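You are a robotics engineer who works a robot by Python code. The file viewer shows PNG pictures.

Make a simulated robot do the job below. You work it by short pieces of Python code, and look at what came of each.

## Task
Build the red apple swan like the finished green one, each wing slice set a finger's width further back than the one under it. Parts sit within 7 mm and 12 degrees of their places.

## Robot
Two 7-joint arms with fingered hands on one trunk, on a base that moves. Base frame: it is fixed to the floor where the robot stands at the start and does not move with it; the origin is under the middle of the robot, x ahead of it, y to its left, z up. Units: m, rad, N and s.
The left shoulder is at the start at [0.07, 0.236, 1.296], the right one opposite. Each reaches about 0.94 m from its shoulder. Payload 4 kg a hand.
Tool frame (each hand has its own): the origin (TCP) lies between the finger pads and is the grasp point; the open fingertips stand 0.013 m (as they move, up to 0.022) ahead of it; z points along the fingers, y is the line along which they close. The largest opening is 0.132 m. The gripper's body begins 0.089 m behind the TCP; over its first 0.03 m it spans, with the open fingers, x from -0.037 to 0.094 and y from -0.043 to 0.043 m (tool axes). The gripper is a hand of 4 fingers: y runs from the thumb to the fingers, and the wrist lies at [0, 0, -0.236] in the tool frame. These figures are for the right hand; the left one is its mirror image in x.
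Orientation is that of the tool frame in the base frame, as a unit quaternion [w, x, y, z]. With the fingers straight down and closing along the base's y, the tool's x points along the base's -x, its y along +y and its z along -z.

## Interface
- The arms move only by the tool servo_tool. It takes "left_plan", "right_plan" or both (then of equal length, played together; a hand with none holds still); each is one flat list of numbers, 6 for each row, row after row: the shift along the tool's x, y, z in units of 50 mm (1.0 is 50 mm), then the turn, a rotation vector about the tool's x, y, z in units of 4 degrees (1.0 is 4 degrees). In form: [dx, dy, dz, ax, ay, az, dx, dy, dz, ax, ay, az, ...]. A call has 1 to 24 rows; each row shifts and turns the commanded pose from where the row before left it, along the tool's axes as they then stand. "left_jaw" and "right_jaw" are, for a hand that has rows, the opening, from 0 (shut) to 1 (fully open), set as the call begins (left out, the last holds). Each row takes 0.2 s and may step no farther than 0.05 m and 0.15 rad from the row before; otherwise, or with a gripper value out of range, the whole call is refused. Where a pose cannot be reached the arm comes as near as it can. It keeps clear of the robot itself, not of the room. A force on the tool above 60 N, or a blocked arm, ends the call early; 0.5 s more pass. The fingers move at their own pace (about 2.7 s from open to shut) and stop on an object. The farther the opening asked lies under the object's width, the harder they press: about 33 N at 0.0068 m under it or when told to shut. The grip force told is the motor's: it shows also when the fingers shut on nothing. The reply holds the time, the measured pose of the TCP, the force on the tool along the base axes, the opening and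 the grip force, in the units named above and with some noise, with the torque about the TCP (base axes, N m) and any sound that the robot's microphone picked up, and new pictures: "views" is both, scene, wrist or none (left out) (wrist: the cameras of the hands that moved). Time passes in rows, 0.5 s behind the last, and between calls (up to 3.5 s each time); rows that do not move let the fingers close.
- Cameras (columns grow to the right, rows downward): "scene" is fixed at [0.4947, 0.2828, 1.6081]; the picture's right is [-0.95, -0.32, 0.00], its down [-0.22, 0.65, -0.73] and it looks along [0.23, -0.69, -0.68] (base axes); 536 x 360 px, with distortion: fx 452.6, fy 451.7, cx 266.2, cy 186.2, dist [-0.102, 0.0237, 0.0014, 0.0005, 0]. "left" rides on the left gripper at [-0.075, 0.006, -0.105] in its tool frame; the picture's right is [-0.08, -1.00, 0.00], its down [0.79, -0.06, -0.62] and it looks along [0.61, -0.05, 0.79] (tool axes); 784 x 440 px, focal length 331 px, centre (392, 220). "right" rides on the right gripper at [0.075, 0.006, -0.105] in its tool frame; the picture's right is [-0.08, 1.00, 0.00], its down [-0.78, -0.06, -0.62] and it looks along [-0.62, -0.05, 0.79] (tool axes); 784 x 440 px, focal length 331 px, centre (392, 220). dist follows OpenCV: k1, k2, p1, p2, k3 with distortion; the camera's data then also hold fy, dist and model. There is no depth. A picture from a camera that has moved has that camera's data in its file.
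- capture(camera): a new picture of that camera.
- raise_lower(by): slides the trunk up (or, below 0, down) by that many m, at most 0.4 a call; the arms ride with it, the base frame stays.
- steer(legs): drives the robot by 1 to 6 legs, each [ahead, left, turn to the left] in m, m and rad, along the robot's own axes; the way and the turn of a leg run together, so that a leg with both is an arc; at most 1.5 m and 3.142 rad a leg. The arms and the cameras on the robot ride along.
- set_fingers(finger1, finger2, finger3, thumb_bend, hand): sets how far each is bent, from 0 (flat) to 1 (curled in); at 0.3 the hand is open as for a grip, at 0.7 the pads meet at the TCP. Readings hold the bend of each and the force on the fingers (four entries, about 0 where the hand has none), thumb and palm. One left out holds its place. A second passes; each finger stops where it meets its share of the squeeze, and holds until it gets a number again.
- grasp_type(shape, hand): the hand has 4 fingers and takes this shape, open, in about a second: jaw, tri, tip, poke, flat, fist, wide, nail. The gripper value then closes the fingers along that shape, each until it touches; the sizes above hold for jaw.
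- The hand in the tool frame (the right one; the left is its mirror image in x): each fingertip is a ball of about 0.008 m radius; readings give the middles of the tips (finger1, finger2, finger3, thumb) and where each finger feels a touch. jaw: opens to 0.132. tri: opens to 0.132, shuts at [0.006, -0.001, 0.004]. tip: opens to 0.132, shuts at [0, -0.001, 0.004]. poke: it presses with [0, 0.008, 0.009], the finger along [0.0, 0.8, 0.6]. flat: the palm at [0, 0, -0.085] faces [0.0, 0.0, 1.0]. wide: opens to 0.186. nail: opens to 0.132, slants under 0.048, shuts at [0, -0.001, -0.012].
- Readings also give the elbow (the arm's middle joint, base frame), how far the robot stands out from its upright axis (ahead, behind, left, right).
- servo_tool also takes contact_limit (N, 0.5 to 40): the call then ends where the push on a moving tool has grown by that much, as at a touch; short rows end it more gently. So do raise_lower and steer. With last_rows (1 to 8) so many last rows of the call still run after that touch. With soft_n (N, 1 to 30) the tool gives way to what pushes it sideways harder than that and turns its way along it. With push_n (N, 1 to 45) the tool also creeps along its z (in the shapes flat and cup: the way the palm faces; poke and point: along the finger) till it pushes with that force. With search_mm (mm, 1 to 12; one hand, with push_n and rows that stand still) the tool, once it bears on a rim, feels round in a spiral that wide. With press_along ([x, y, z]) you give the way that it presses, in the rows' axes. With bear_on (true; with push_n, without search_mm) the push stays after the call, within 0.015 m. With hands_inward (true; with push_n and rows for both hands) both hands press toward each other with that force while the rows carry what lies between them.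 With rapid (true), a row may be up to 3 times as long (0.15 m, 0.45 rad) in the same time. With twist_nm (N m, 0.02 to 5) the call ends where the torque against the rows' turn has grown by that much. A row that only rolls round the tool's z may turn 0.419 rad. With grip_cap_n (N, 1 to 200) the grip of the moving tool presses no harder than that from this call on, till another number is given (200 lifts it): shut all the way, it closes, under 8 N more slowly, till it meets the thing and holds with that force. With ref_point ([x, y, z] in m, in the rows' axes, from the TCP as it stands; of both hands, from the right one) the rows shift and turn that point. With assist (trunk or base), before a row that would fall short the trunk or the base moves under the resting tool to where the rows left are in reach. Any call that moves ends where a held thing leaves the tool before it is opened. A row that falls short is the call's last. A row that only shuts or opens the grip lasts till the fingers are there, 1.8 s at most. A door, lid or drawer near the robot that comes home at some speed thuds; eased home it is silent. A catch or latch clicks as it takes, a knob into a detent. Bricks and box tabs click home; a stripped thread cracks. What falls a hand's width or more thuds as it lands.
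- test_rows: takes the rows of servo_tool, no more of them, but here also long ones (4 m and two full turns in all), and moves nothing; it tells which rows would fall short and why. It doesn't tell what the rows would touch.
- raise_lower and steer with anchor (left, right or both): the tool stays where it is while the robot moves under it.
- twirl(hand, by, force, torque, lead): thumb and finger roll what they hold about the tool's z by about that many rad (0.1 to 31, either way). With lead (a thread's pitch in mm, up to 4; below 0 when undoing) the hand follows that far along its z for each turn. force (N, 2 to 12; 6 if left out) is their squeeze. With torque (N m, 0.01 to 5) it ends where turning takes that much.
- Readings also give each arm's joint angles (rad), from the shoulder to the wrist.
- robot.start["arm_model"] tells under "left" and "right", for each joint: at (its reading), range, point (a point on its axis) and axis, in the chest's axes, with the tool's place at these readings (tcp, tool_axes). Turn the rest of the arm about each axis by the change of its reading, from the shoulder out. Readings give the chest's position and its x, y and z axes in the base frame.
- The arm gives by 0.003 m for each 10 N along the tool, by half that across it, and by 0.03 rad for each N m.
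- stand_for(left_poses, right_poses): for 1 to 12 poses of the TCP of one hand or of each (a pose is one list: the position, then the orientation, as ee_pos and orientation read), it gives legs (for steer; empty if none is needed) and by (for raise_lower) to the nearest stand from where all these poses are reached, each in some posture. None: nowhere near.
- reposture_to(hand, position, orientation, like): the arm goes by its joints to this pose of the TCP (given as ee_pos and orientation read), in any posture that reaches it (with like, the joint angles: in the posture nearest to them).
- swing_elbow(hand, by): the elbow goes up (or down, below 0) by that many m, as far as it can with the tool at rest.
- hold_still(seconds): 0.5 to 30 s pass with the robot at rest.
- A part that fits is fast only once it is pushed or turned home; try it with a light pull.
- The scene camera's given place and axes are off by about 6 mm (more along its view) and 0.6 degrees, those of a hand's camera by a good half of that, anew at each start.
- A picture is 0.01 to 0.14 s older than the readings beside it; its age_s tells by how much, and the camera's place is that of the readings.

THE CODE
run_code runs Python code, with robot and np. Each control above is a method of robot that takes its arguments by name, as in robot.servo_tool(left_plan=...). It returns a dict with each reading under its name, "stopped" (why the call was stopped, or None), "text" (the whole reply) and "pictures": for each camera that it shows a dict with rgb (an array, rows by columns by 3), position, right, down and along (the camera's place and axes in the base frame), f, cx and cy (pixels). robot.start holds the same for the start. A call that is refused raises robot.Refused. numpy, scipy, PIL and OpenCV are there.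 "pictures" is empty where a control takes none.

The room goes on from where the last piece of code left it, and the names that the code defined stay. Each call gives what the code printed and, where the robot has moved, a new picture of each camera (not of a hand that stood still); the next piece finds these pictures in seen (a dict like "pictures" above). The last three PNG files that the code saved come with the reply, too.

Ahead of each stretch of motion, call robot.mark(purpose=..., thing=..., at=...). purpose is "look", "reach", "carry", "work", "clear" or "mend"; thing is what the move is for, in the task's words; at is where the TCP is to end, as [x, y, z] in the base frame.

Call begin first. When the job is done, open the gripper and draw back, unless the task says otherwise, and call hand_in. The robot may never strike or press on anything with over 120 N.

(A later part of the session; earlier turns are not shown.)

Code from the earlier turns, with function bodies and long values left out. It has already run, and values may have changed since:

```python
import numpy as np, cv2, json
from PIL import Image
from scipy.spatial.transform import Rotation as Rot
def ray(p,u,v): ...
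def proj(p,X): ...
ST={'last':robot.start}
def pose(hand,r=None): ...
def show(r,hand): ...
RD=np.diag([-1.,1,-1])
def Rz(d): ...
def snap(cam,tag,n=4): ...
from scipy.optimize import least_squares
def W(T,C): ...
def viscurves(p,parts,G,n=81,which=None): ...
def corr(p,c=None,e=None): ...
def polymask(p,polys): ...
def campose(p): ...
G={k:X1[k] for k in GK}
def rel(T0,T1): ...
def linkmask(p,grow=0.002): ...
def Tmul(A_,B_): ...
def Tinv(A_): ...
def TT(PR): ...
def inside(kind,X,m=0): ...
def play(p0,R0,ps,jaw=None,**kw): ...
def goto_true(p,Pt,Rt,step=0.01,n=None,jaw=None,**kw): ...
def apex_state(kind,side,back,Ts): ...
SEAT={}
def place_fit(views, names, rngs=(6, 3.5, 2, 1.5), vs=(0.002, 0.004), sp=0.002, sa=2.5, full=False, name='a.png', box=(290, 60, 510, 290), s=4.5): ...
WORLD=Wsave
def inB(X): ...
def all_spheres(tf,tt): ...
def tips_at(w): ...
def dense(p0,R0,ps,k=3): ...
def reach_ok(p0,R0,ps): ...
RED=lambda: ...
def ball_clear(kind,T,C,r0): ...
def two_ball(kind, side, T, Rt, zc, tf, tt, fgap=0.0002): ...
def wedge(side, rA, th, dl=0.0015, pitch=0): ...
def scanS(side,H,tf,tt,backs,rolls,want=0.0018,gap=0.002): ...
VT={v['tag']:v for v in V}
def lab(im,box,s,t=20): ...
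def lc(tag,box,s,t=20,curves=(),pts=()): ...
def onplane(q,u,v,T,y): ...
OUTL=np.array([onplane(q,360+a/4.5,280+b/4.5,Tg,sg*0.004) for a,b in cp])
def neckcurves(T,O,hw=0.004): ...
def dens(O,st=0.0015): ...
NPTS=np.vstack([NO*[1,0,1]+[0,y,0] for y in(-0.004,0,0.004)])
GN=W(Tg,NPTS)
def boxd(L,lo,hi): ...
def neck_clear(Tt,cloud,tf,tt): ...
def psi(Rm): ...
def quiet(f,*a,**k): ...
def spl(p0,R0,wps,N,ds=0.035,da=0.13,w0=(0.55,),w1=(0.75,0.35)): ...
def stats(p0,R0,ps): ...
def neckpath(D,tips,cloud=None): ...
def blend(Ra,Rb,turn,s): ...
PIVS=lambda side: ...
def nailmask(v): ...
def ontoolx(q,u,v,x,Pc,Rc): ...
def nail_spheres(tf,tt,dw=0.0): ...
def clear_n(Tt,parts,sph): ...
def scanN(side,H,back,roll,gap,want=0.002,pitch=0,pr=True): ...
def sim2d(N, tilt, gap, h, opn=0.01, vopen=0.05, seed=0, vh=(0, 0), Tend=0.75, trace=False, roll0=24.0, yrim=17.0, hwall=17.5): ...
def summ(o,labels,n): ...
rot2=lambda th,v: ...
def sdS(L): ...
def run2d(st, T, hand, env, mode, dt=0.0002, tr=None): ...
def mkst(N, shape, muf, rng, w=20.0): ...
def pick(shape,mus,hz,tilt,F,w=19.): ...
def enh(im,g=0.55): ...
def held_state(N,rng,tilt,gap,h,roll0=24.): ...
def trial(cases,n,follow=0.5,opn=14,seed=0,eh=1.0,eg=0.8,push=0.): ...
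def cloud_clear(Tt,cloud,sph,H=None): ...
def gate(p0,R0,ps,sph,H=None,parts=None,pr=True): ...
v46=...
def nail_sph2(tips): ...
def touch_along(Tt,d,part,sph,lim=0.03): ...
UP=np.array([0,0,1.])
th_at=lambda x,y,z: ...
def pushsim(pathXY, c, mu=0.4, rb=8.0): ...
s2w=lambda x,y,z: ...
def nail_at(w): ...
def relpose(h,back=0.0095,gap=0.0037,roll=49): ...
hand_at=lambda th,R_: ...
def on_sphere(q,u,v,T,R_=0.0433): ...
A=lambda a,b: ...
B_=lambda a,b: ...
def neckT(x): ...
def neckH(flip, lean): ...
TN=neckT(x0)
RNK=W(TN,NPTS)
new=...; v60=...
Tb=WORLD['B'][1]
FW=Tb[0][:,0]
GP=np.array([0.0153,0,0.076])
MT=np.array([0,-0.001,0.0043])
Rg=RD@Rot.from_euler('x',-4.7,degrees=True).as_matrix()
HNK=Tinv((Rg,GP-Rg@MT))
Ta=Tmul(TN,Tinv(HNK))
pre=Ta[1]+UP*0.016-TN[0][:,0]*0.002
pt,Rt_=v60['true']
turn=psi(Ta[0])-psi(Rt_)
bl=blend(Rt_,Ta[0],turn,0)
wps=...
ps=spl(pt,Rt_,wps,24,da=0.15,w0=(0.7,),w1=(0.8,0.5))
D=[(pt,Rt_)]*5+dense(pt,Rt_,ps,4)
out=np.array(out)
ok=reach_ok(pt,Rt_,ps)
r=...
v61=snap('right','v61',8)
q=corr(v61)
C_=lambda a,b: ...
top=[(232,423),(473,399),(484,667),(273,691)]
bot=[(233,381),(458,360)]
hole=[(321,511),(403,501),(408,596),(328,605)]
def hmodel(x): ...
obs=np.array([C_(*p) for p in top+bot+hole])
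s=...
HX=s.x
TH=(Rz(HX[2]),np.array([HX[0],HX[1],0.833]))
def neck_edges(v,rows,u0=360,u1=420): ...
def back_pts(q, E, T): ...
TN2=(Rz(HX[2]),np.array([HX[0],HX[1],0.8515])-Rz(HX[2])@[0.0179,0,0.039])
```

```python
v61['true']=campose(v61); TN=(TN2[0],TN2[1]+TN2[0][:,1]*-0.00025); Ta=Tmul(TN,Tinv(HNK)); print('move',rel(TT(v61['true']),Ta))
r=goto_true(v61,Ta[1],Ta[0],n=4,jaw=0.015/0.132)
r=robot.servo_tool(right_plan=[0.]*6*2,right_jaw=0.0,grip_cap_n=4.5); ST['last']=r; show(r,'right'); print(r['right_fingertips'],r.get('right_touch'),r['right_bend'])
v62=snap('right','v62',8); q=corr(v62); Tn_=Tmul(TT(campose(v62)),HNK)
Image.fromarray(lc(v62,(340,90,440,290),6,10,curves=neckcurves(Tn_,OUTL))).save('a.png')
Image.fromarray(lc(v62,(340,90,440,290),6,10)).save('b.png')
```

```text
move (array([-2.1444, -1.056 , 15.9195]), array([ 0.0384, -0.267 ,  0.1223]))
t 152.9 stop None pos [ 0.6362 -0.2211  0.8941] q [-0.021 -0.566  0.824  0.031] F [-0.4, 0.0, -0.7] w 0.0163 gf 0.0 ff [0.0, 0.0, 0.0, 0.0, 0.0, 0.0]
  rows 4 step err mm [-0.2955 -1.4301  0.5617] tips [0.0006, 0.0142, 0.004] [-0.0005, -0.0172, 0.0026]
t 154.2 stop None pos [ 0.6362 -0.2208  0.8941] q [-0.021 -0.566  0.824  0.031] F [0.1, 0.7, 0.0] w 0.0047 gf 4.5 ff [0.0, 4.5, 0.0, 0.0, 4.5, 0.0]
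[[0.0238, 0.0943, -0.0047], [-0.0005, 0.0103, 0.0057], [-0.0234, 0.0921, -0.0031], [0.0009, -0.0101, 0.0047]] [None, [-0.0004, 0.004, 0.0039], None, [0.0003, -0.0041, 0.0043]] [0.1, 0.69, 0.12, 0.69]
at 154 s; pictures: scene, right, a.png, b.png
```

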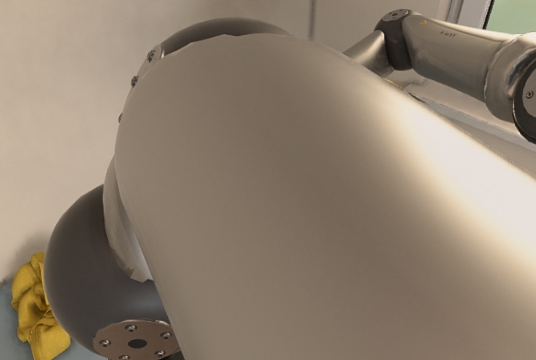

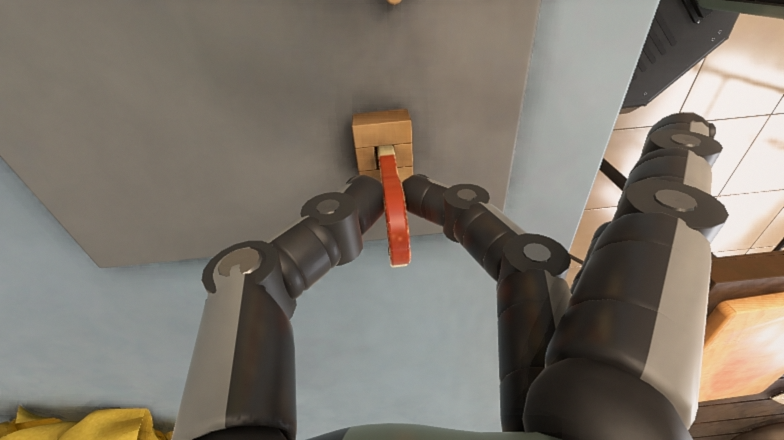

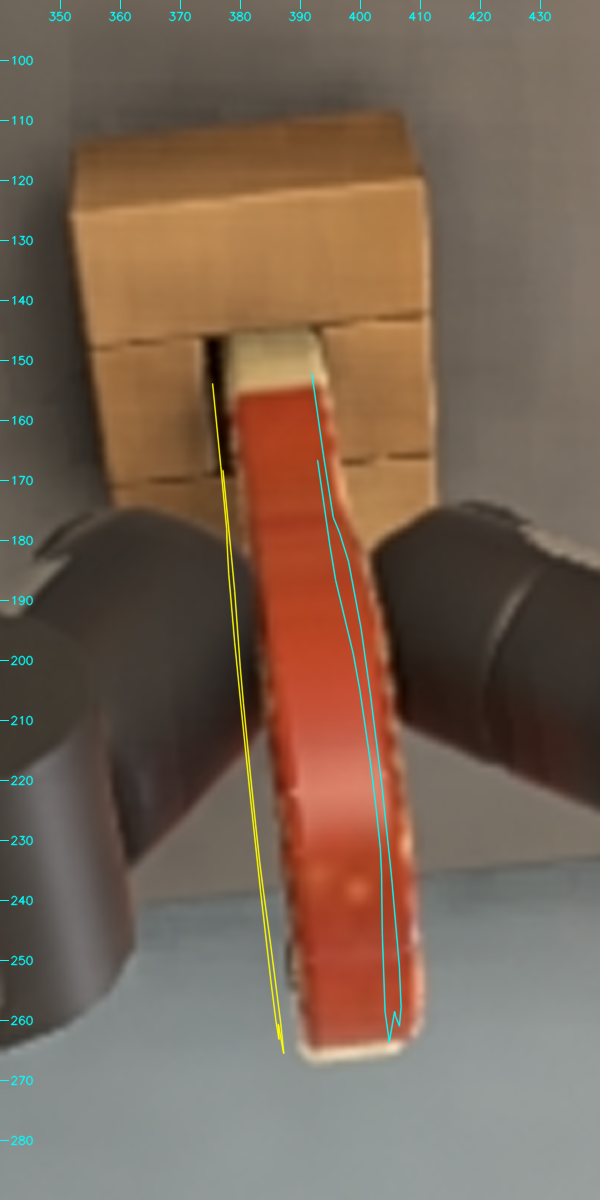

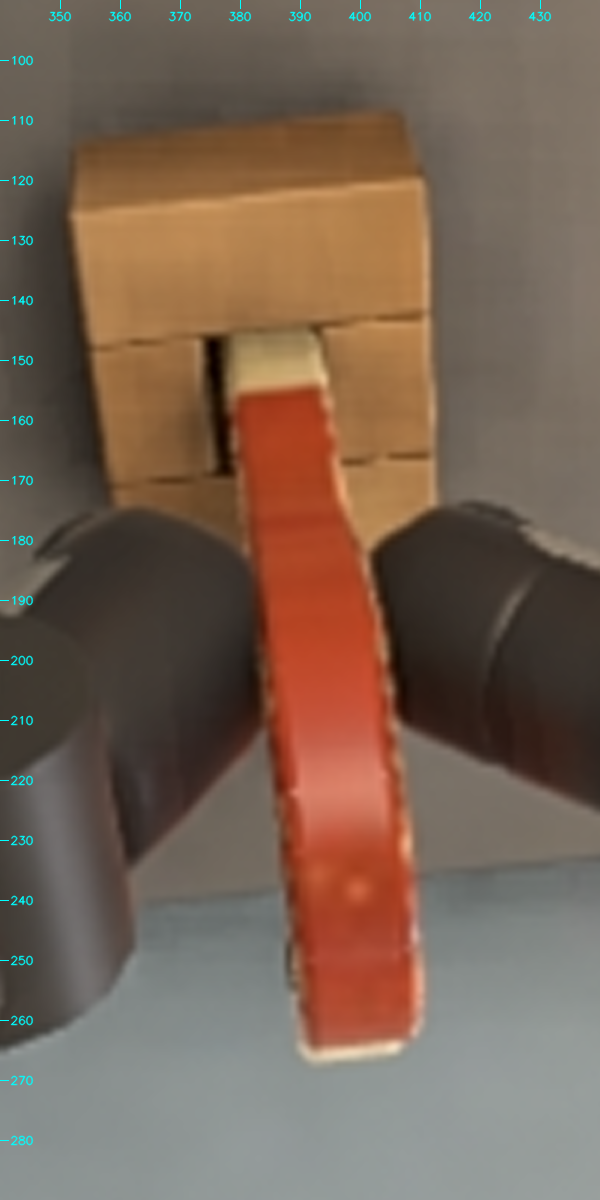

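```python
p0,R0=pose('right'); sh=-TN[0][:,1]*0.0009
robot.mark(purpose='carry',thing='red neck',at=[float(x) for x in Tmul(Tb,Tinv(HNK))[1]])
r=play(p0,R0,[(p0+sh+UP*z,R0) for z in (0.003,0.010,0.019,0.026)]); print(r['right_fingertips'],r.get('right_touch'))
v63=snap('right','v63',8); q=corr(v63)
Image.fromarray(np.hstack([lc(v63,(345,85,435,275),6.5,10),lc(v62,(345,85,435,275),6.5,10)])).save('a.png')
l63=snap('left','l63',10); Image.fromarray(enh(lc(l63,(605,115,705,215),10,10),0.8)).save('b.png')
```

```text
t 155.3 stop None pos [ 0.6367 -0.2197  0.9195] q [-0.021 -0.567  0.823  0.031] F [0.1, 0.0, -0.1] w 0.0047 gf 3.9 ff [0.0, 4.5, 0.0, 0.0, 4.5, 0.0]
  err mm [-0.3398  1.4237 -0.6   ] deg [ 0.006  -0.0011  0.1592] bend [0.2, 0.69, 0.2, 0.69] tips [-0.0005, 0.0103, 0.0057] [0.0009, -0.0101, 0.0047]
[[0.023, 0.0834, 0.0001], [-0.0005, 0.0103, 0.0057], [-0.0231, 0.0843, 0.0002], [0.0009, -0.0101, 0.0047]] [None, [0.0002, 0.0039, 0.0036], None, [0.0003, -0.0043, 0.0043]]
at 155 s; pictures: scene, right, a.png, b.png
```

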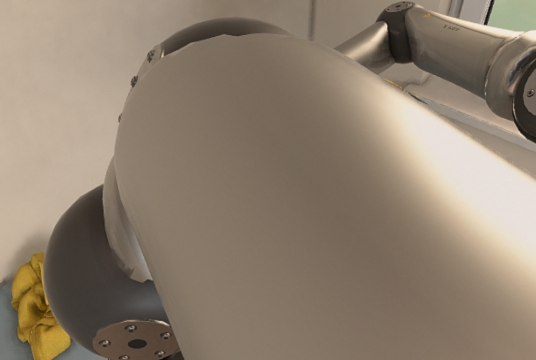

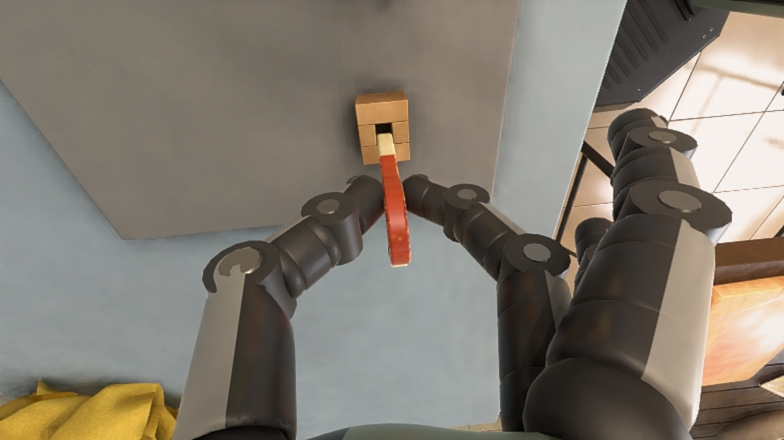

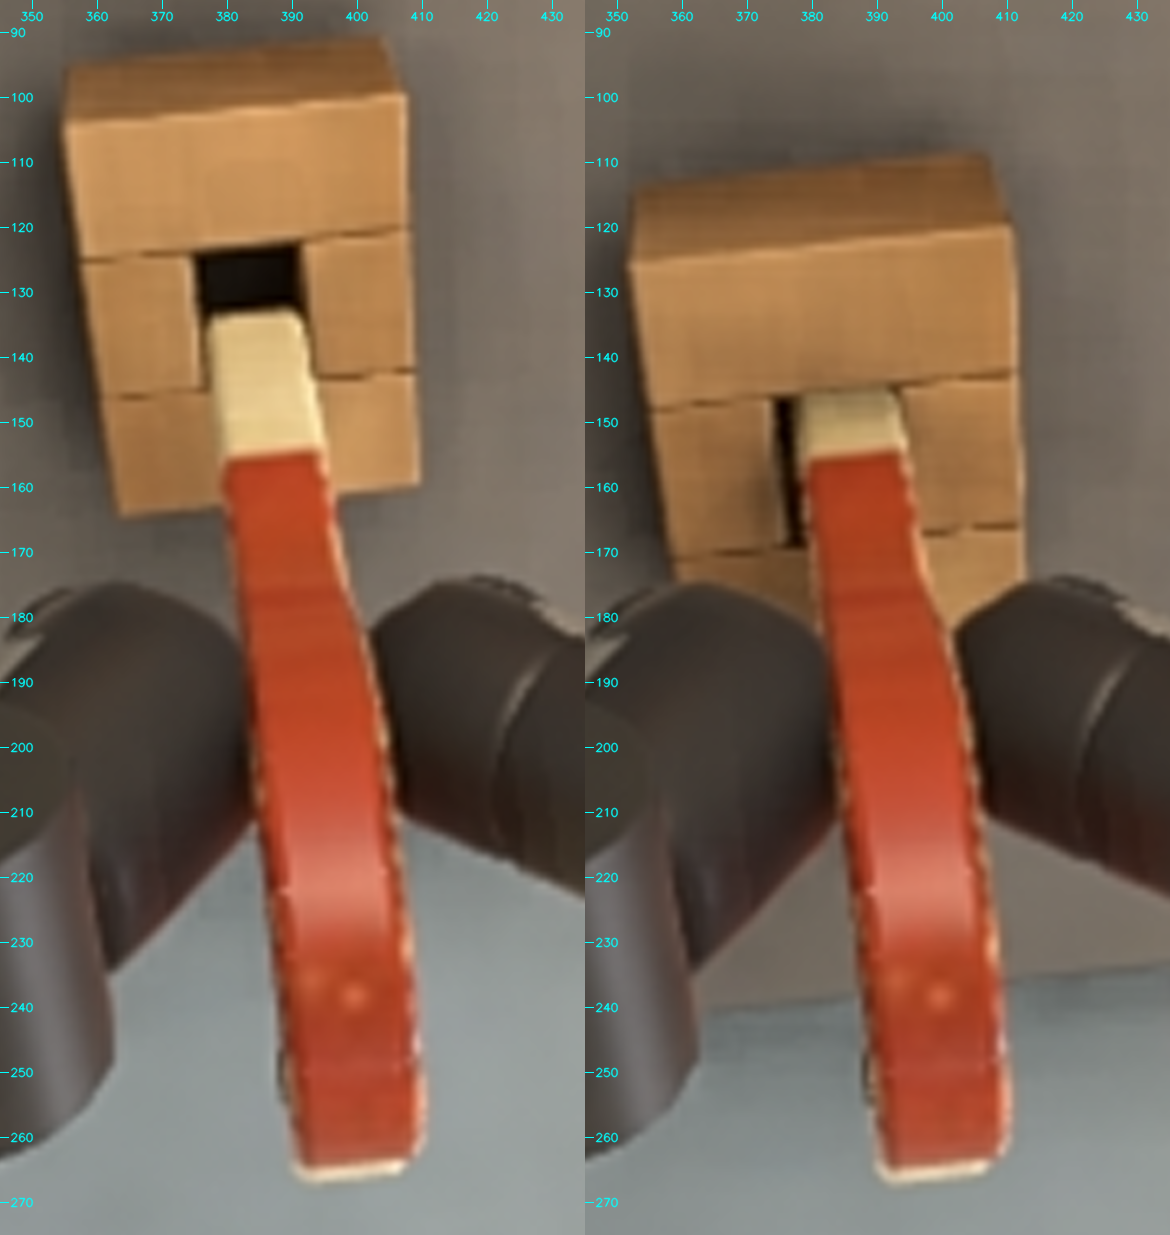

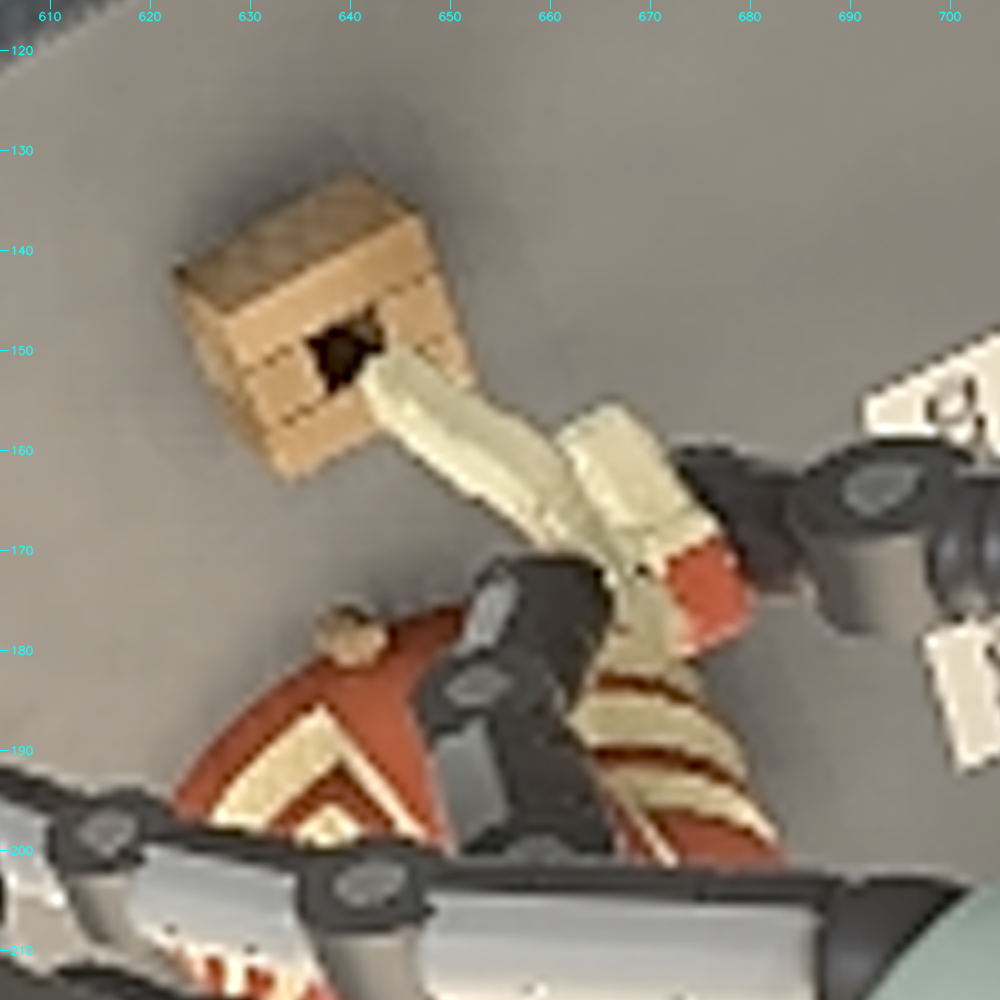

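```python
L_,W_,h_,l_,w_=HX[3:]
HP=dict(trf=[-L_/2,-W_/2,h_],trn=[-L_/2,W_/2,h_],tfn=[L_/2,W_/2,h_],tff=[L_/2,-W_/2,h_],brf=[-L_/2,-W_/2,0],brn=[-L_/2,W_/2,0],hrf=[-l_/2,-w_/2,h_],hrn=[-l_/2,w_/2,h_],srf=[-l_/2,-W_/2,h_],srn=[-l_/2,W_/2,h_],sff=[l_/2,-W_/2,h_],sfn=[l_/2,W_/2,h_])
o62=dict(trf=(628,265),trn=(1013,224),brf=(636,190),brn=(990,151),hrf=(773,398),srf=(651,411),srn=(1018,372),sff=(668,558),sfn=(1022,527))
o63=dict(trf=(63,122),trn=(407,93),tfn=(421,484),tff=(119,518),brf=(69,68),brn=(384,37),hrf=(194,254),hrn=(303,243),srf=(80,262),srn=(411,230),sff=(98,399),sfn=(416,371))
def fit_holder(v,o,off):
    q=corr(v); uv=np.array([(345+(a-off)/6.5,85+b/6.5) for a,b in o.values()]); X=np.array([HP[k] for k in o])
    s=least_squares(lambda x:np.r_[(proj(q,W((Rz(HX[2]+x[3]),TH[1]+x[:3]*1e-3),X))-uv).ravel()/0.3,x[:3]/1.5,x[3]/0.3],np.zeros(4)); T=(Rz(HX[2]+s.x[3]),TH[1]+s.x[:3]*1e-3); print(s.x.round(2),np.abs(s.fun[:-4]).max()*0.3); return Tmul(Tinv(TT(campose(v))),T)
Hh62=fit_holder(v62,o62,585); Hh63=fit_holder(v63,o63,0); print('lift as seen',rel(Hh63,Hh62))
NinH=(np.eye(3),np.array([-0.0179,0,0.0185-0.039])); HN=Tmul(Hh62,NinH); print('vs plan',rel(HNK,HN))
q=corr(v63); Tw=Tmul(TT(campose(v63)),HN); bp=back_pts(q,neck_edges(v63,range(158,262,7)),Tw); print(bp.round(1))
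def on_z(q,u,v,T,z):
    o,d=ray(q,u,v); o=(o-T[1])@T[0]; d=d@T[0]; return (o+d*(z-o[2])/d[2])*1e3
for z in (0.0205,0.023,0.026): print(z,on_z(q,345+207/6.5,85+316/6.5,Tw,z).round(1),on_z(q,345+302/6.5,85+308/6.5,Tw,z).round(1))
print('skin starts',on_z(q,345+224/6.5,85+459/6.5,Tw,0.042).round(1),on_z(q,345+324/6.5,85+450/6.5,Tw,0.042).round(1))
```

```text
[-0.87 -0.29  0.65 -0.03] 0.8251457756882417
[-0.58 -0.64  0.84 -0.11] 0.9942730853153421
lift as seen (array([ 0.8935, -1.2051, 26.2215]), array([-0.0807, -0.0119,  0.0748]))
vs plan (array([0.566 , 0.6556, 0.4637]), array([ 0.3808,  0.0981, -0.2173]))
[[ 13.7   1.   44.3   7.4 158. ]
 [ 15.    1.1  48.8   7.7 165. ]
 [ 15.8   1.1  54.    7.1 172. ]
 [ 15.1   1.3  61.4   7.6 179. ]
 [ 10.2   1.3  74.8   7.4 186. ]
 [ 10.    1.7  80.2   8.7 193. ]
 [ 10.4   1.8  84.4   8.9 200. ]
 [ 11.5   1.8  87.4  11.3 207. ]
 [ 12.9   1.3  89.8   7.6 214. ]
 [ 14.4   1.4  92.1   7.4 221. ]
 [ 16.2   1.5  93.9   7.2 228. ]
 [ 18.3   1.5  95.4   7.3 235. ]
 [ 20.6   1.5  96.7   7.1 242. ]
 [ 23.4   1.5  97.4   6.9 249. ]
 [ 26.6   1.4  97.9   6.8 256. ]]
0.0205 [11.4 -2.7 20.5] [11.5  5.  20.5]
0.023 [10.3 -2.7 23. ] [10.4  4.9 23. ]
0.026 [ 9.  -2.7 26. ] [ 9.1  4.8 26. ]
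skin starts [13.2 -2.5 42. ] [13.3  5.  42. ]
at 155 s; pictures: none, as the robot has not moved
```

```python
HN=Tmul(HN,(Rot.from_euler('x',-0.25,degrees=True).as_matrix(),np.array([0,0.00105,0])))
STEM=np.array([[x,y,z] for x in (0.0115,0.0235) for y in (-0.0039,0,0.0039) for z in (0.0185,0.025,0.035)])
SPH=all_spheres(np.array([0,0.0103,0.0057]),np.array([0,-0.0101,0.0047]))
neckpose=lambda dx,dz,dy=0:Tmul((Tb[0],Tb[1]+Tb[0]@np.array([dx,dy,dz])*1e-3),Tinv(HN))
e0,R0=pose('right'); p0=e0; Th=neckpose(1.8,27.5); d=Th[1]-p0; print(d)
wps=[(p0+d*[0.15,0.15,0]+UP*0.015,R0),(p0+d*[0.55,0.55,0]+UP*(d[2]+0.008),Th[0]),(p0+d*[0.92,0.92,0]+UP*(d[2]+0.006),Th[0]),(Th[1],Th[0],0.8)]
ps=spl(p0,R0,wps,7,ds=0.025); stats(p0,R0,ps); D=dense(p0,R0,ps)
cs=[round(float(inside('B',(W(Tmul(TT(x),HN),STEM)-Tb[1])@Tb[0]).min())*1e3,1) for x in D]; print(cs); print(min(clear_n(TT(x),WORLD,SPH) for x in D),np.array([cloud_clear(TT(x),GN,SPH) for x in D]).min(0))
print('seated',clear_n(neckpose(0,0),WORLD,SPH),cloud_clear(neckpose(0,0),GN,SPH))
if min(cs)>3 and reach_ok(p0,R0,ps):
    r=play(p0,R0,ps); print(r.get('right_touch'))
    v64=snap('right','v64',8); v64['mask']=polymask(v64,[[(165,440),(195,270),(300,190),(355,168),(374,172),(374,128),(396,128),(402,172),(430,168),(500,185),(580,230),(600,120),(690,100),(740,200),(720,440)]])
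    new=place_fit(v64,['B','Ln','Lf'],rngs=(7,4,2.5,1.5),sp=0.0005,sa=0.6,box=(290,0,480,220),s=5)
```

```text
[-0.0428 -0.0879  0.021 ]
rows 7 max 0.0219 0.01
[68.9, 67.3, 65.7, 61.7, 57.9, 54.4, 49.7, 45.3, 41.4, 35.9, 30.9, 26.2, 21.6, 17.4, 13.8, 11.7, 9.7, 7.8, 6.7, 5.6, 4.5]
(1, None) [ 126.1864  110.0275 1000.    ]
seated (0.0232, 'B:16') (np.float64(115.13426885508714), np.float64(85.54680536471774), 1000.0)
t 157.1 stop None pos [ 0.5945 -0.3085  0.9385] q [-0.022 -0.574  0.818  0.035] F [0.0, 0.0, 0.9] w 0.0047 gf 4.6 ff [0.0, 4.4, 0.1, 0.1, 4.5, 0.0]
  err mm [ 0.6265 -0.9396 -1.9665] deg [ 0.1884  0.1051 -0.1294] bend [0.2, 0.69, 0.2, 0.69] tips [-0.0005, 0.0103, 0.0057] [0.0009, -0.0101, 0.0047]
[None, [0.0007, 0.0043, 0.0038], None, [-0.0002, -0.0044, 0.0038]]
Bx=0.0001(0.0002), By=0.0002(0.0001), Bc=-0.3246(0.2480), Lnx=-0.0004(0.0004), Lny=0.0002(0.0002), Lnc=-0.3053(0.3619), Lfx=0.0003(0.0004), Lfy=-0.0002(0.0001), Lfc=-0.1236(0.2343)
[('v64', 'B', 59, 0.17), ('v64', 'Lf', 22, 0.08), ('v64', 'Ln', 18, 0.13), ('v64', 'Mn', 15, 0.34), ('v64', 'Mf', 43, 0.39), ('v64', 'Sf', 42, 0.15), ('v64', 'Sn', 19, 0.22)]
v64 true-ee [-0.6477 -1.1318  1.1179]
B moved (array([0.062 , 0.1692, 0.    ]), array([ 0.    ,  0.    , -0.3246]))
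L side 1: back 13.7 (nominal 12), gap -0.0, up 0.0, roll out -0.0, nose down 0.0, nose out -0.5
L side -1: back 12.2 (nominal 12), gap 0.6, up 0.0, roll out -0.0, nose down -0.0, nose out 0.6
at 157 s; pictures: scene, right, a.png
```

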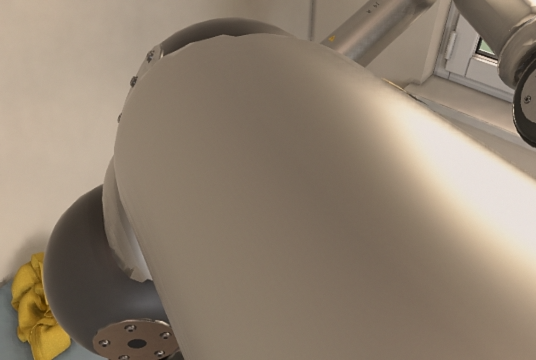

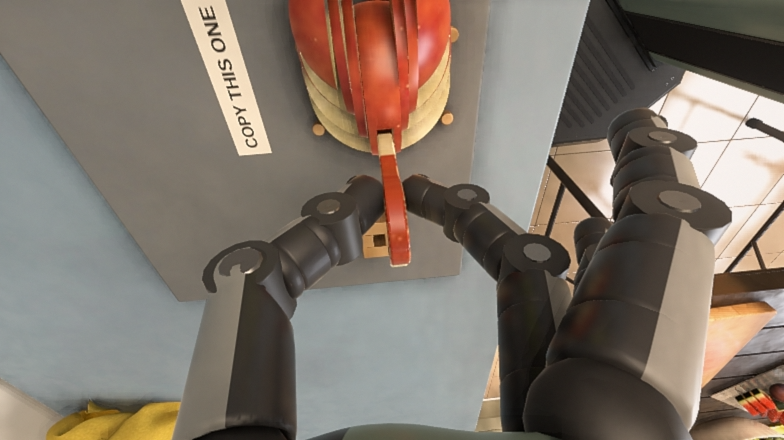

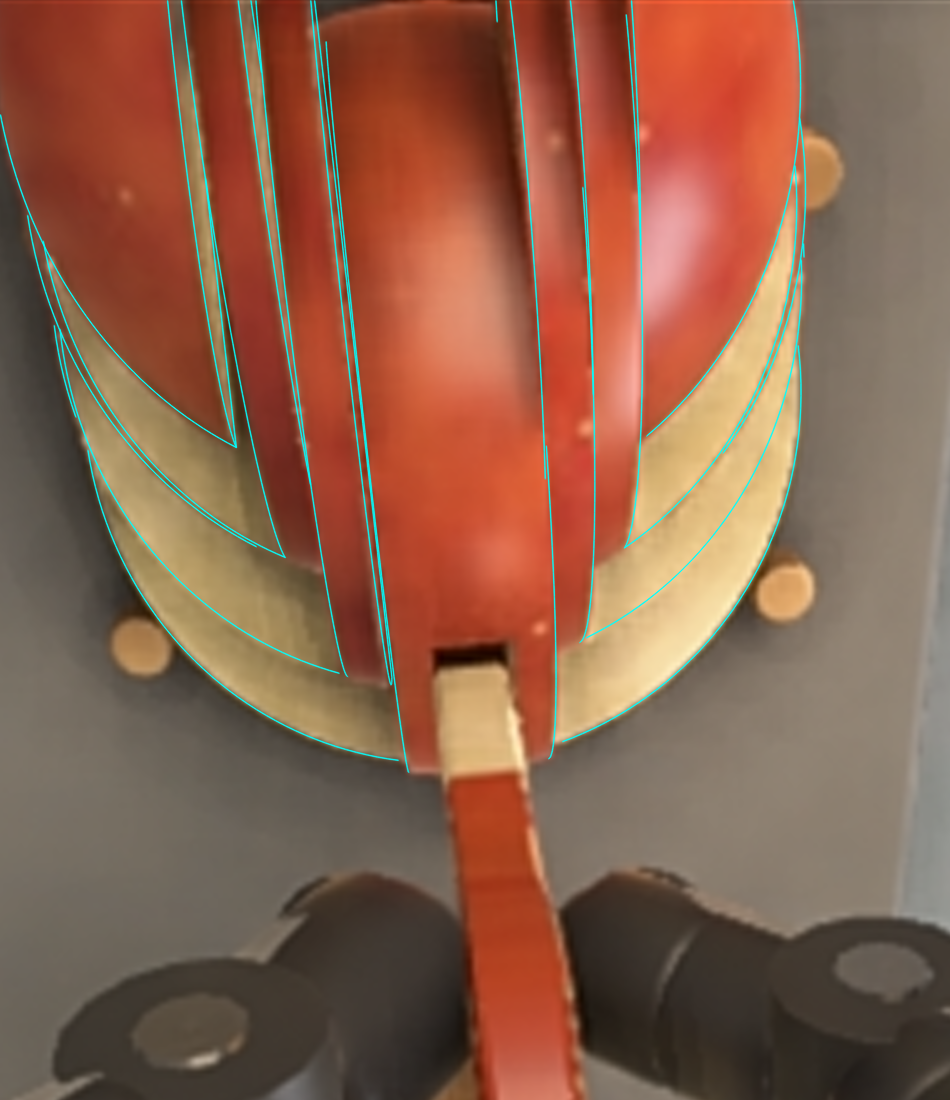

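```python
WORLD.update(new); Tb=WORLD['B'][1]; FW=Tb[0][:,0]; BACK=-FW; LEFT=Tb[0][:,1]; q=v64['q']
Tn_=Tmul(TT(v64['true']),HN); print('neck rel. body',rel(Tb,Tn_)); print('foot rear edge',inB(W(Tn_,np.array([[0.0115,-0.0038,0.0205],[0.0115,0.0038,0.0205]]))))
SK=np.array([[24.2,4.6,35.6],[24.2,-4.6,35.6],[11.65,-4.6,41.45],[11.65,4.6,41.45],[24.2,4.6,35.6]])*1e-3
foot=W(Tn_,np.array([[0.0132,-0.0038,0.042],[0.0115,-0.0038,0.0205],[0.0115,0.0038,0.0205],[0.0132,0.0038,0.042]]))
b=(365,118,407,165)
Image.fromarray(np.hstack([lc(v64,b,15,5,curves=[(W(Tb,SK),(0,255,255)),(foot,(255,0,255))]),lc(v64,b,15,5)])).save('a.png')
l64=snap('left','l64',10); Image.fromarray(enh(lc(l64,(620,160,700,230),12,10),0.8)).save('b.png')
```

```text
neck rel. body (array([ 0.2637, -0.6032, 26.5689]), array([ 0.1557, -0.339 ,  0.1788]))
foot rear edge [[11.6541 -4.4232 47.1263]
 [11.6303  3.1767 47.1469]]
at 157 s; pictures: a.png, b.png
```

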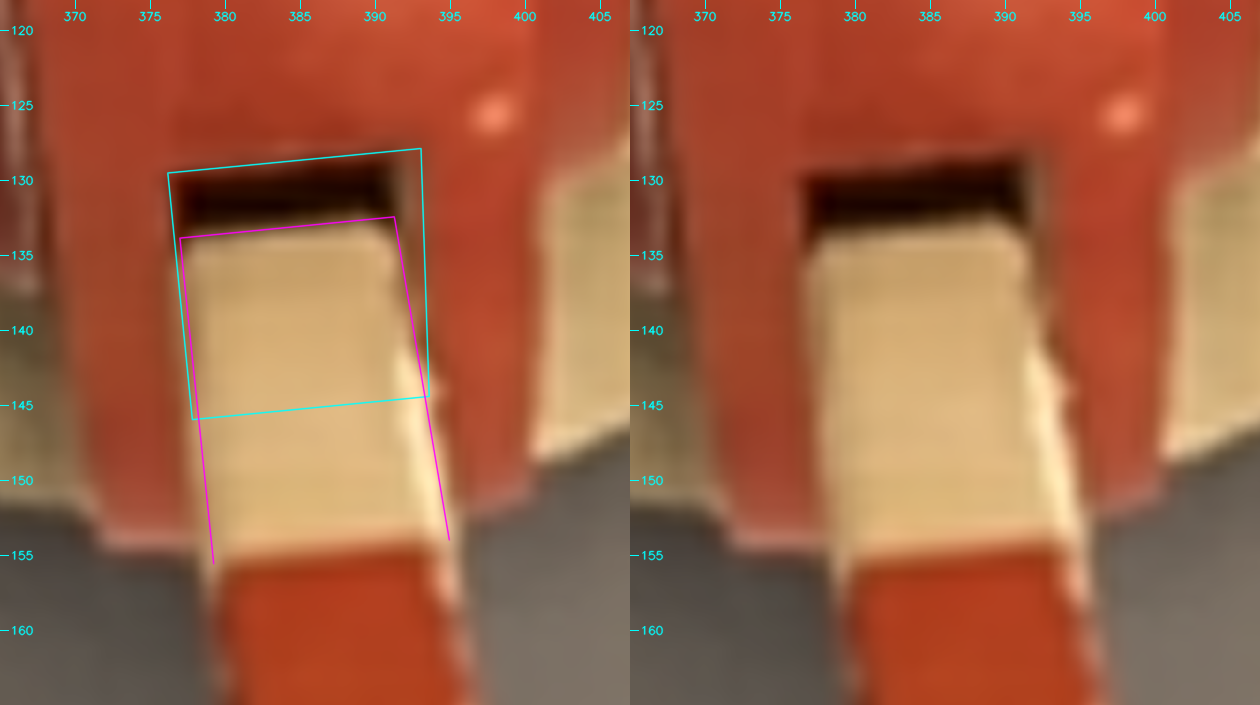

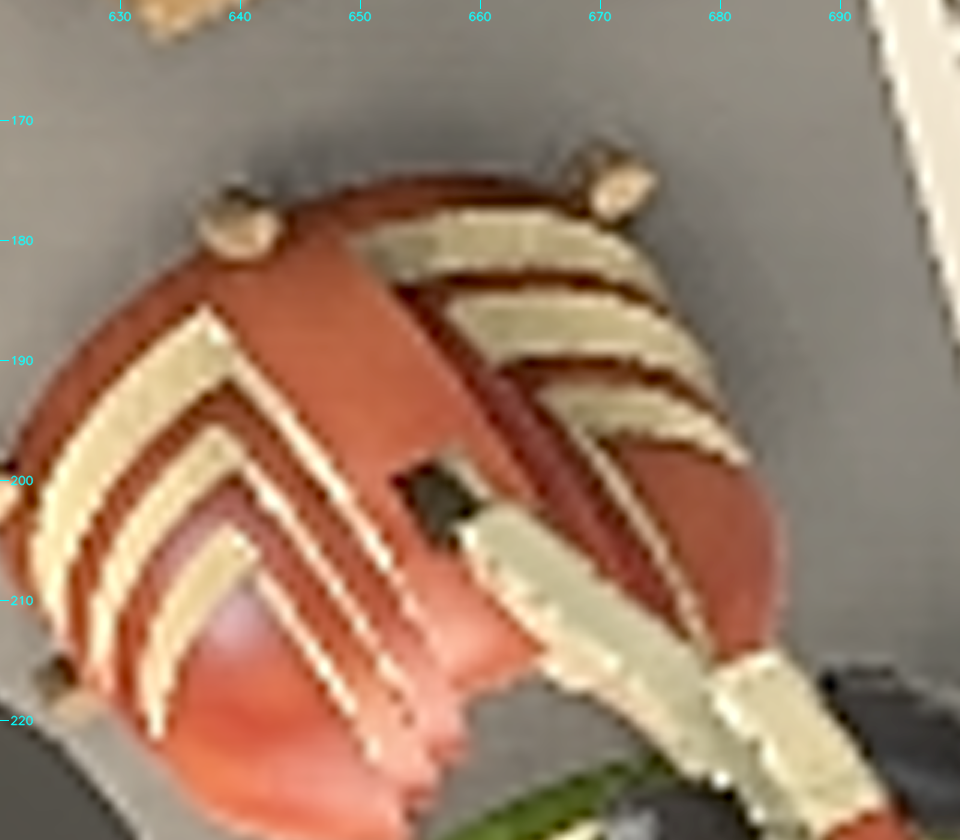

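```python
pt,Rt_=v64['true']
seq=[(1.5,23.5),(1.6,20),(1.2,17),(0.6,14),(0.5,10),(0.5,6),(0.5,3),(0.5,1.3),(0.5,0),(0.5,-1.2),(0.5,-2.4)]
ps=[TT(neckpose(dx,dz,0.12)) for dx,dz in seq]; e0,_=pose('right')
r=play(pt,Rt_,ps,contact_limit=1.5); print(r['stopped'],r.get('right_touch'),'went',Tb[0].T@(pose('right')[0]-e0)*1e3)
v65=snap('right','v65',8); v65['mask']=v64['mask']
new=place_fit(v65,['B'],rngs=(7,4,2.5,1.5),sp=0.0004,sa=0.5,box=(290,0,480,280),s=4,name=None)
Tn_=Tmul(TT(v65['true']),HN); print('neck rel. body if it did not slip',rel(new['B'][1],Tn_))
b=(345,120,435,280)
Image.fromarray(np.hstack([lc(v65,b,7,10),lc(v64,b,7,10)])).save('a.png')
l65=snap('left','l65',10); Image.fromarray(enh(lc(l65,(620,160,720,250),11,10),0.8)).save('b.png')
```

```text
t 160.0 stop stopped in row 11 (right hand): the force on the tool changed by as much as was asked; the commanded pose now lies on the row's line, as far along as the tool got pos [ 0.5946 -0.3078  0.9122] q [-0.023 -0.57   0.821  0.031] F [0.3, -1.0, 2.0] w 0.0047 gf 4.5 ff [0.1, 4.7, 0.1, 0.0, 4.9, 0.0]
  err mm [1.3425 0.8583 1.6335] deg [-0.2737 -0.0564 -0.363 ] bend [0.2, 0.69, 0.2, 0.69] tips [-0.0005, 0.0103, 0.0057] [0.0009, -0.0101, 0.0047]
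stopped in row 11 (right hand): the force on the tool changed by as much as was asked; the commanded pose now lies on the row's line, as far along as the tool got [None, [0.0, 0.0041, 0.0036], None, [-0.0006, -0.004, 0.0036]] went [  0.6912   0.1491 -26.3   ]
Bx=-0.0000(0.0002), By=-0.0001(0.0001), Bc=0.1972(0.1948)
[('v65', 'B', 55, 0.18), ('v65', 'Lf', 42, 0.23), ('v65', 'Ln', 19, 0.1), ('v65', 'Mn', 17, 0.5), ('v65', 'Mf', 45, 0.56), ('v65', 'Sf', 43, 0.12), ('v65', 'Sn', 19, 0.24)]
v65 true-ee [-1.8187 -0.6533 -0.1784]
B moved (array([-0.0065, -0.0642,  0.    ]), array([0.    , 0.    , 0.1972]))
neck rel. body if it did not slip (array([ 0.5234,  0.7197, -0.9424]), array([-0.0555,  0.013 , -0.5781]))
at 160 s; pictures: scene, right, a.png, b.png
```

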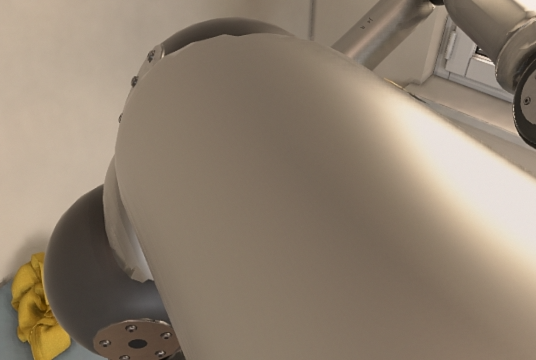

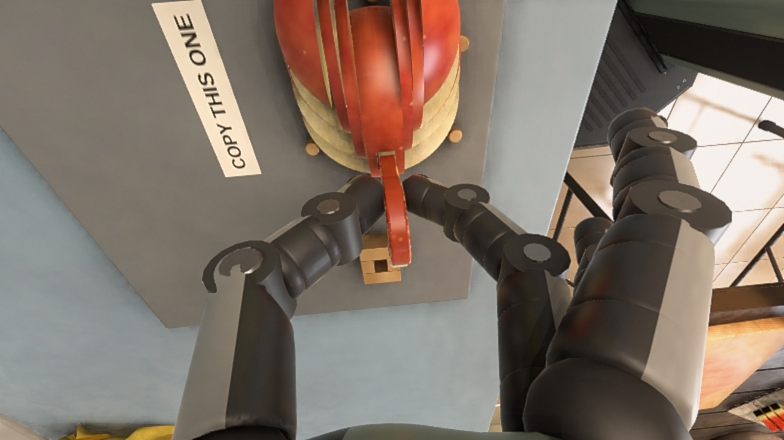

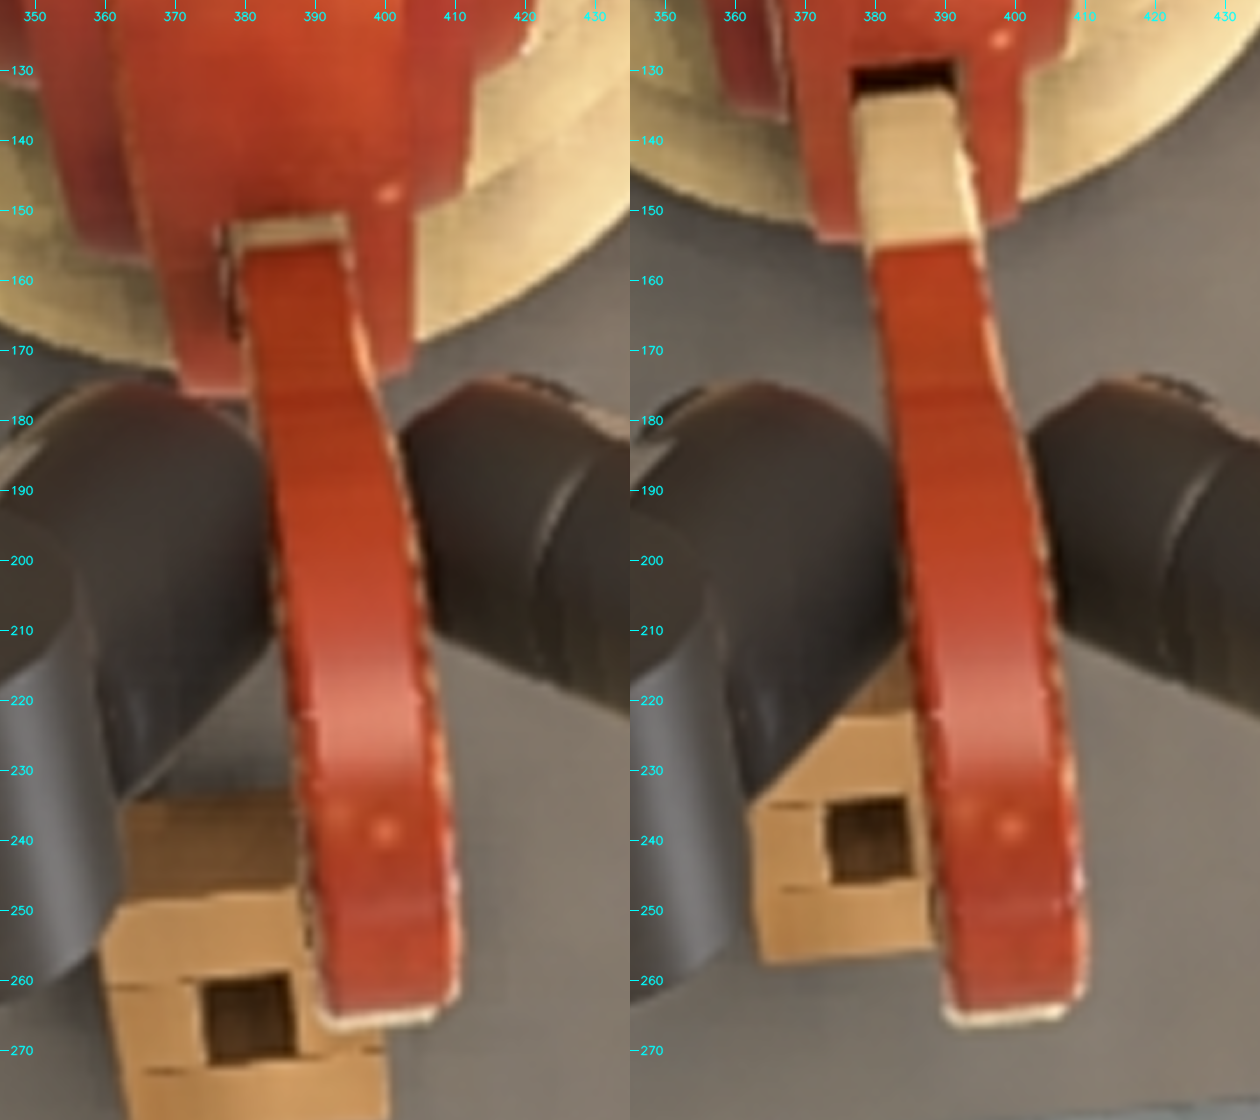

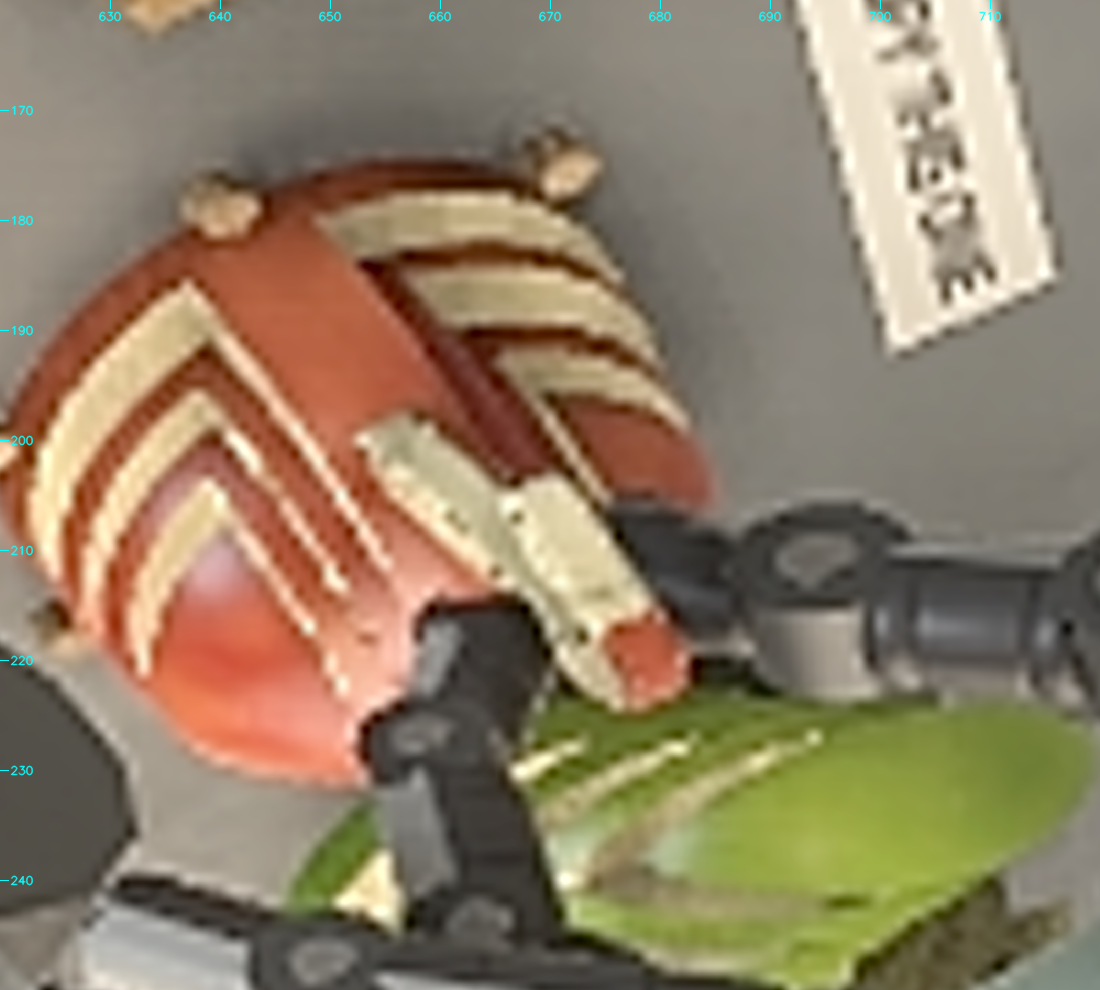

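```python
WORLD.update(new); Tb=WORLD['B'][1]; FW=Tb[0][:,0]; BACK=-FW; LEFT=Tb[0][:,1]
pt,Rt_=v65['true']; Pe=pt+UP*0.085+BACK*0.03
ps=[(pt,Rt_)]*3+spl(pt,Rt_,[(pt+UP*0.03+BACK*0.004,Rt_),(Pe,Rt_)],7,w0=(0.35,0.7))
RNK=W(Tb,NPTS); D=[(pt,Rt_)]*4+dense(pt,Rt_,ps,4); out=[]
for i,x in enumerate(D):
    w=min(0.132,0.0047+0.049*max(0,i*0.05-0.3)); sp=all_spheres(*tips_at(w)); out.append((clear_n(TT(x),WORLD,sp)[0]*1e3,min(cloud_clear(TT(x),GN,sp)),min(cloud_clear(TT(x),RNK,sp))))
out=np.array(out); print(out[16:].min(0))
if out[16:].min()>6 and reach_ok(pt,Rt_,ps):
    robot.mark(purpose='clear',thing='red neck',at=[float(x) for x in Pe])
    r=play(pt,Rt_,ps,jaw=1.0)
    v66=snap('right','v66',8); v66['mask']=linkmask(v66,0.002)
    q=corr(v66); m=np.zeros(v66['mask'].shape,np.uint8); cv2.fillConvexPoly(m,cv2.convexHull(proj(q,RNK).astype(np.int32)),1); v66['mask']|=cv2.dilate(m,np.ones((9,9),np.uint8))>0
    new=place_fit(v66,['B','Sn','Mn','Ln','Lf','Mf','Sf'],rngs=(7,4,2.5,1.5),sp=0.001,sa=1.5,name=None)
    WORLD.update(new); Tb=WORLD['B'][1]; print('relative to the body'); [apex_state(*SEAT[k],WORLD[k][1]) for k in SEAT]
    q=v66['q']; c=proj(q,W(Tb,np.array([-0.01,0,0.04])))[0].astype(int); b=(c[0]-75,max(0,c[1]-90),c[0]+75,max(0,c[1]-90)+200)
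    Image.fromarray(np.hstack([lc(v66,b,4.6,20),lc(v66,b,4.6,20,curves=neckcurves(Tb,OUTL)+viscurves(q,[WORLD[k] for k in RED()],G))])).save('a.png')
    l66=snap('left','l66',10); Image.fromarray(enh(lc(l66,(605,120,745,300),6.5,20),0.85)).save('b.png')
```

```text
[27.4    86.3182 11.0762]
t 165.0 stop None pos [ 0.5823 -0.3355  0.9963] q [-0.022 -0.57   0.821  0.031] F [0.5, -0.2, -0.1] w 0.1309 gf 0.1 ff [0.1, 0.1, 0.1, 0.1, 0.0, 0.0]
  err mm [-0.1671  1.1245 -0.7216] deg [-0.1771 -0.1021  0.014 ] bend [0.02, 0.3, 0.01, 0.29] tips [0.0, 0.074, 0.0055] [0.0002, -0.0756, 0.0036]
Bx=0.0004(0.0005), By=-0.0000(0.0004), Bc=0.2037(0.3493), Snx=-0.0002(0.0005), Sny=0.0002(0.0004), Snc=0.6785(0.6770), Mnx=0.0002(0.0005), Mny=0.0000(0.0004), Mnc=-0.1895(0.4468), Lnx=-0.0000(0.0005), Lny=0.0000(0.0004), Lnc=0.1162(0.4622), Lfx=0.0000(0.0005), Lfy=0.0002(0.0004), Lfc=0.5460(0.3113), Mfx=0.0002(0.0005), Mfy=-0.0001(0.0004), Mfc=0.0148(0.3274), Sfx=-0.0004(0.0004), Sfy=0.0001(0.0004), Sfc=0.0569(0.3952)
[('v66', 'B', 52, 0.09), ('v66', 'Lf', 28, 0.12), ('v66', 'Ln', 17, 0.21), ('v66', 'Mn', 18, 0.12), ('v66', 'Mf', 47, 0.22), ('v66', 'Sf', 72, 0.12), ('v66', 'Sn', 33, 0.08)]
v66 true-ee [-0.2274 -1.0946  2.2506]
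B moved (array([ 0.4048, -0.0358,  0.    ]), array([0.    , 0.    , 0.2037]))
S side 1: back 33.5 (nominal 36), gap 0.1, up -0.0, roll out -0.0, nose down 0.0, nose out 1.5
M side 1: back 22.2 (nominal 24), gap -0.1, up -0.0, roll out -0.0, nose down 0.0, nose out 0.0
L side 1: back 13.7 (nominal 12), gap -0.1, up 0.0, roll out -0.0, nose down 0.0, nose out -0.3
L side -1: back 12.4 (nominal 12), gap 0.9, up 0.0, roll out -0.0, nose down -0.0, nose out -0.1
M side -1: back 25.5 (nominal 24), gap 1.1, up -0.0, roll out -0.0, nose down -0.0, nose out -0.4
S side -1: back 37.7 (nominal 36), gap 2.8, up -0.0, roll out -0.0, nose down -0.0, nose out 3.1
relative to the body
L side -1: back 12.8 (nominal 12), gap 0.9, up 0.0, roll out -0.0, nose down -0.0, nose out 0.1
L side 1: back 14.1 (nominal 12), gap -0.0, up 0.0, roll out -0.0, nose down 0.0, nose out -0.5
M side 1: back 22.5 (nominal 24), gap 0.1, up -0.0, roll out -0.0, nose down 0.0, nose out -0.2
M side -1: back 25.9 (nominal 24), gap 1.0, up -0.0, roll out -0.0, nose down -0.0, nose out -0.2
S side -1: back 38.2 (nominal 36), gap 2.6, up -0.0, roll out -0.0, nose down -0.0, nose out 3.3
S side 1: back 33.8 (nominal 36), gap 0.2, up -0.0, roll out -0.0, nose down 0.0, nose out 1.3
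at 165 s; pictures: scene, right, a.png, b.png
```

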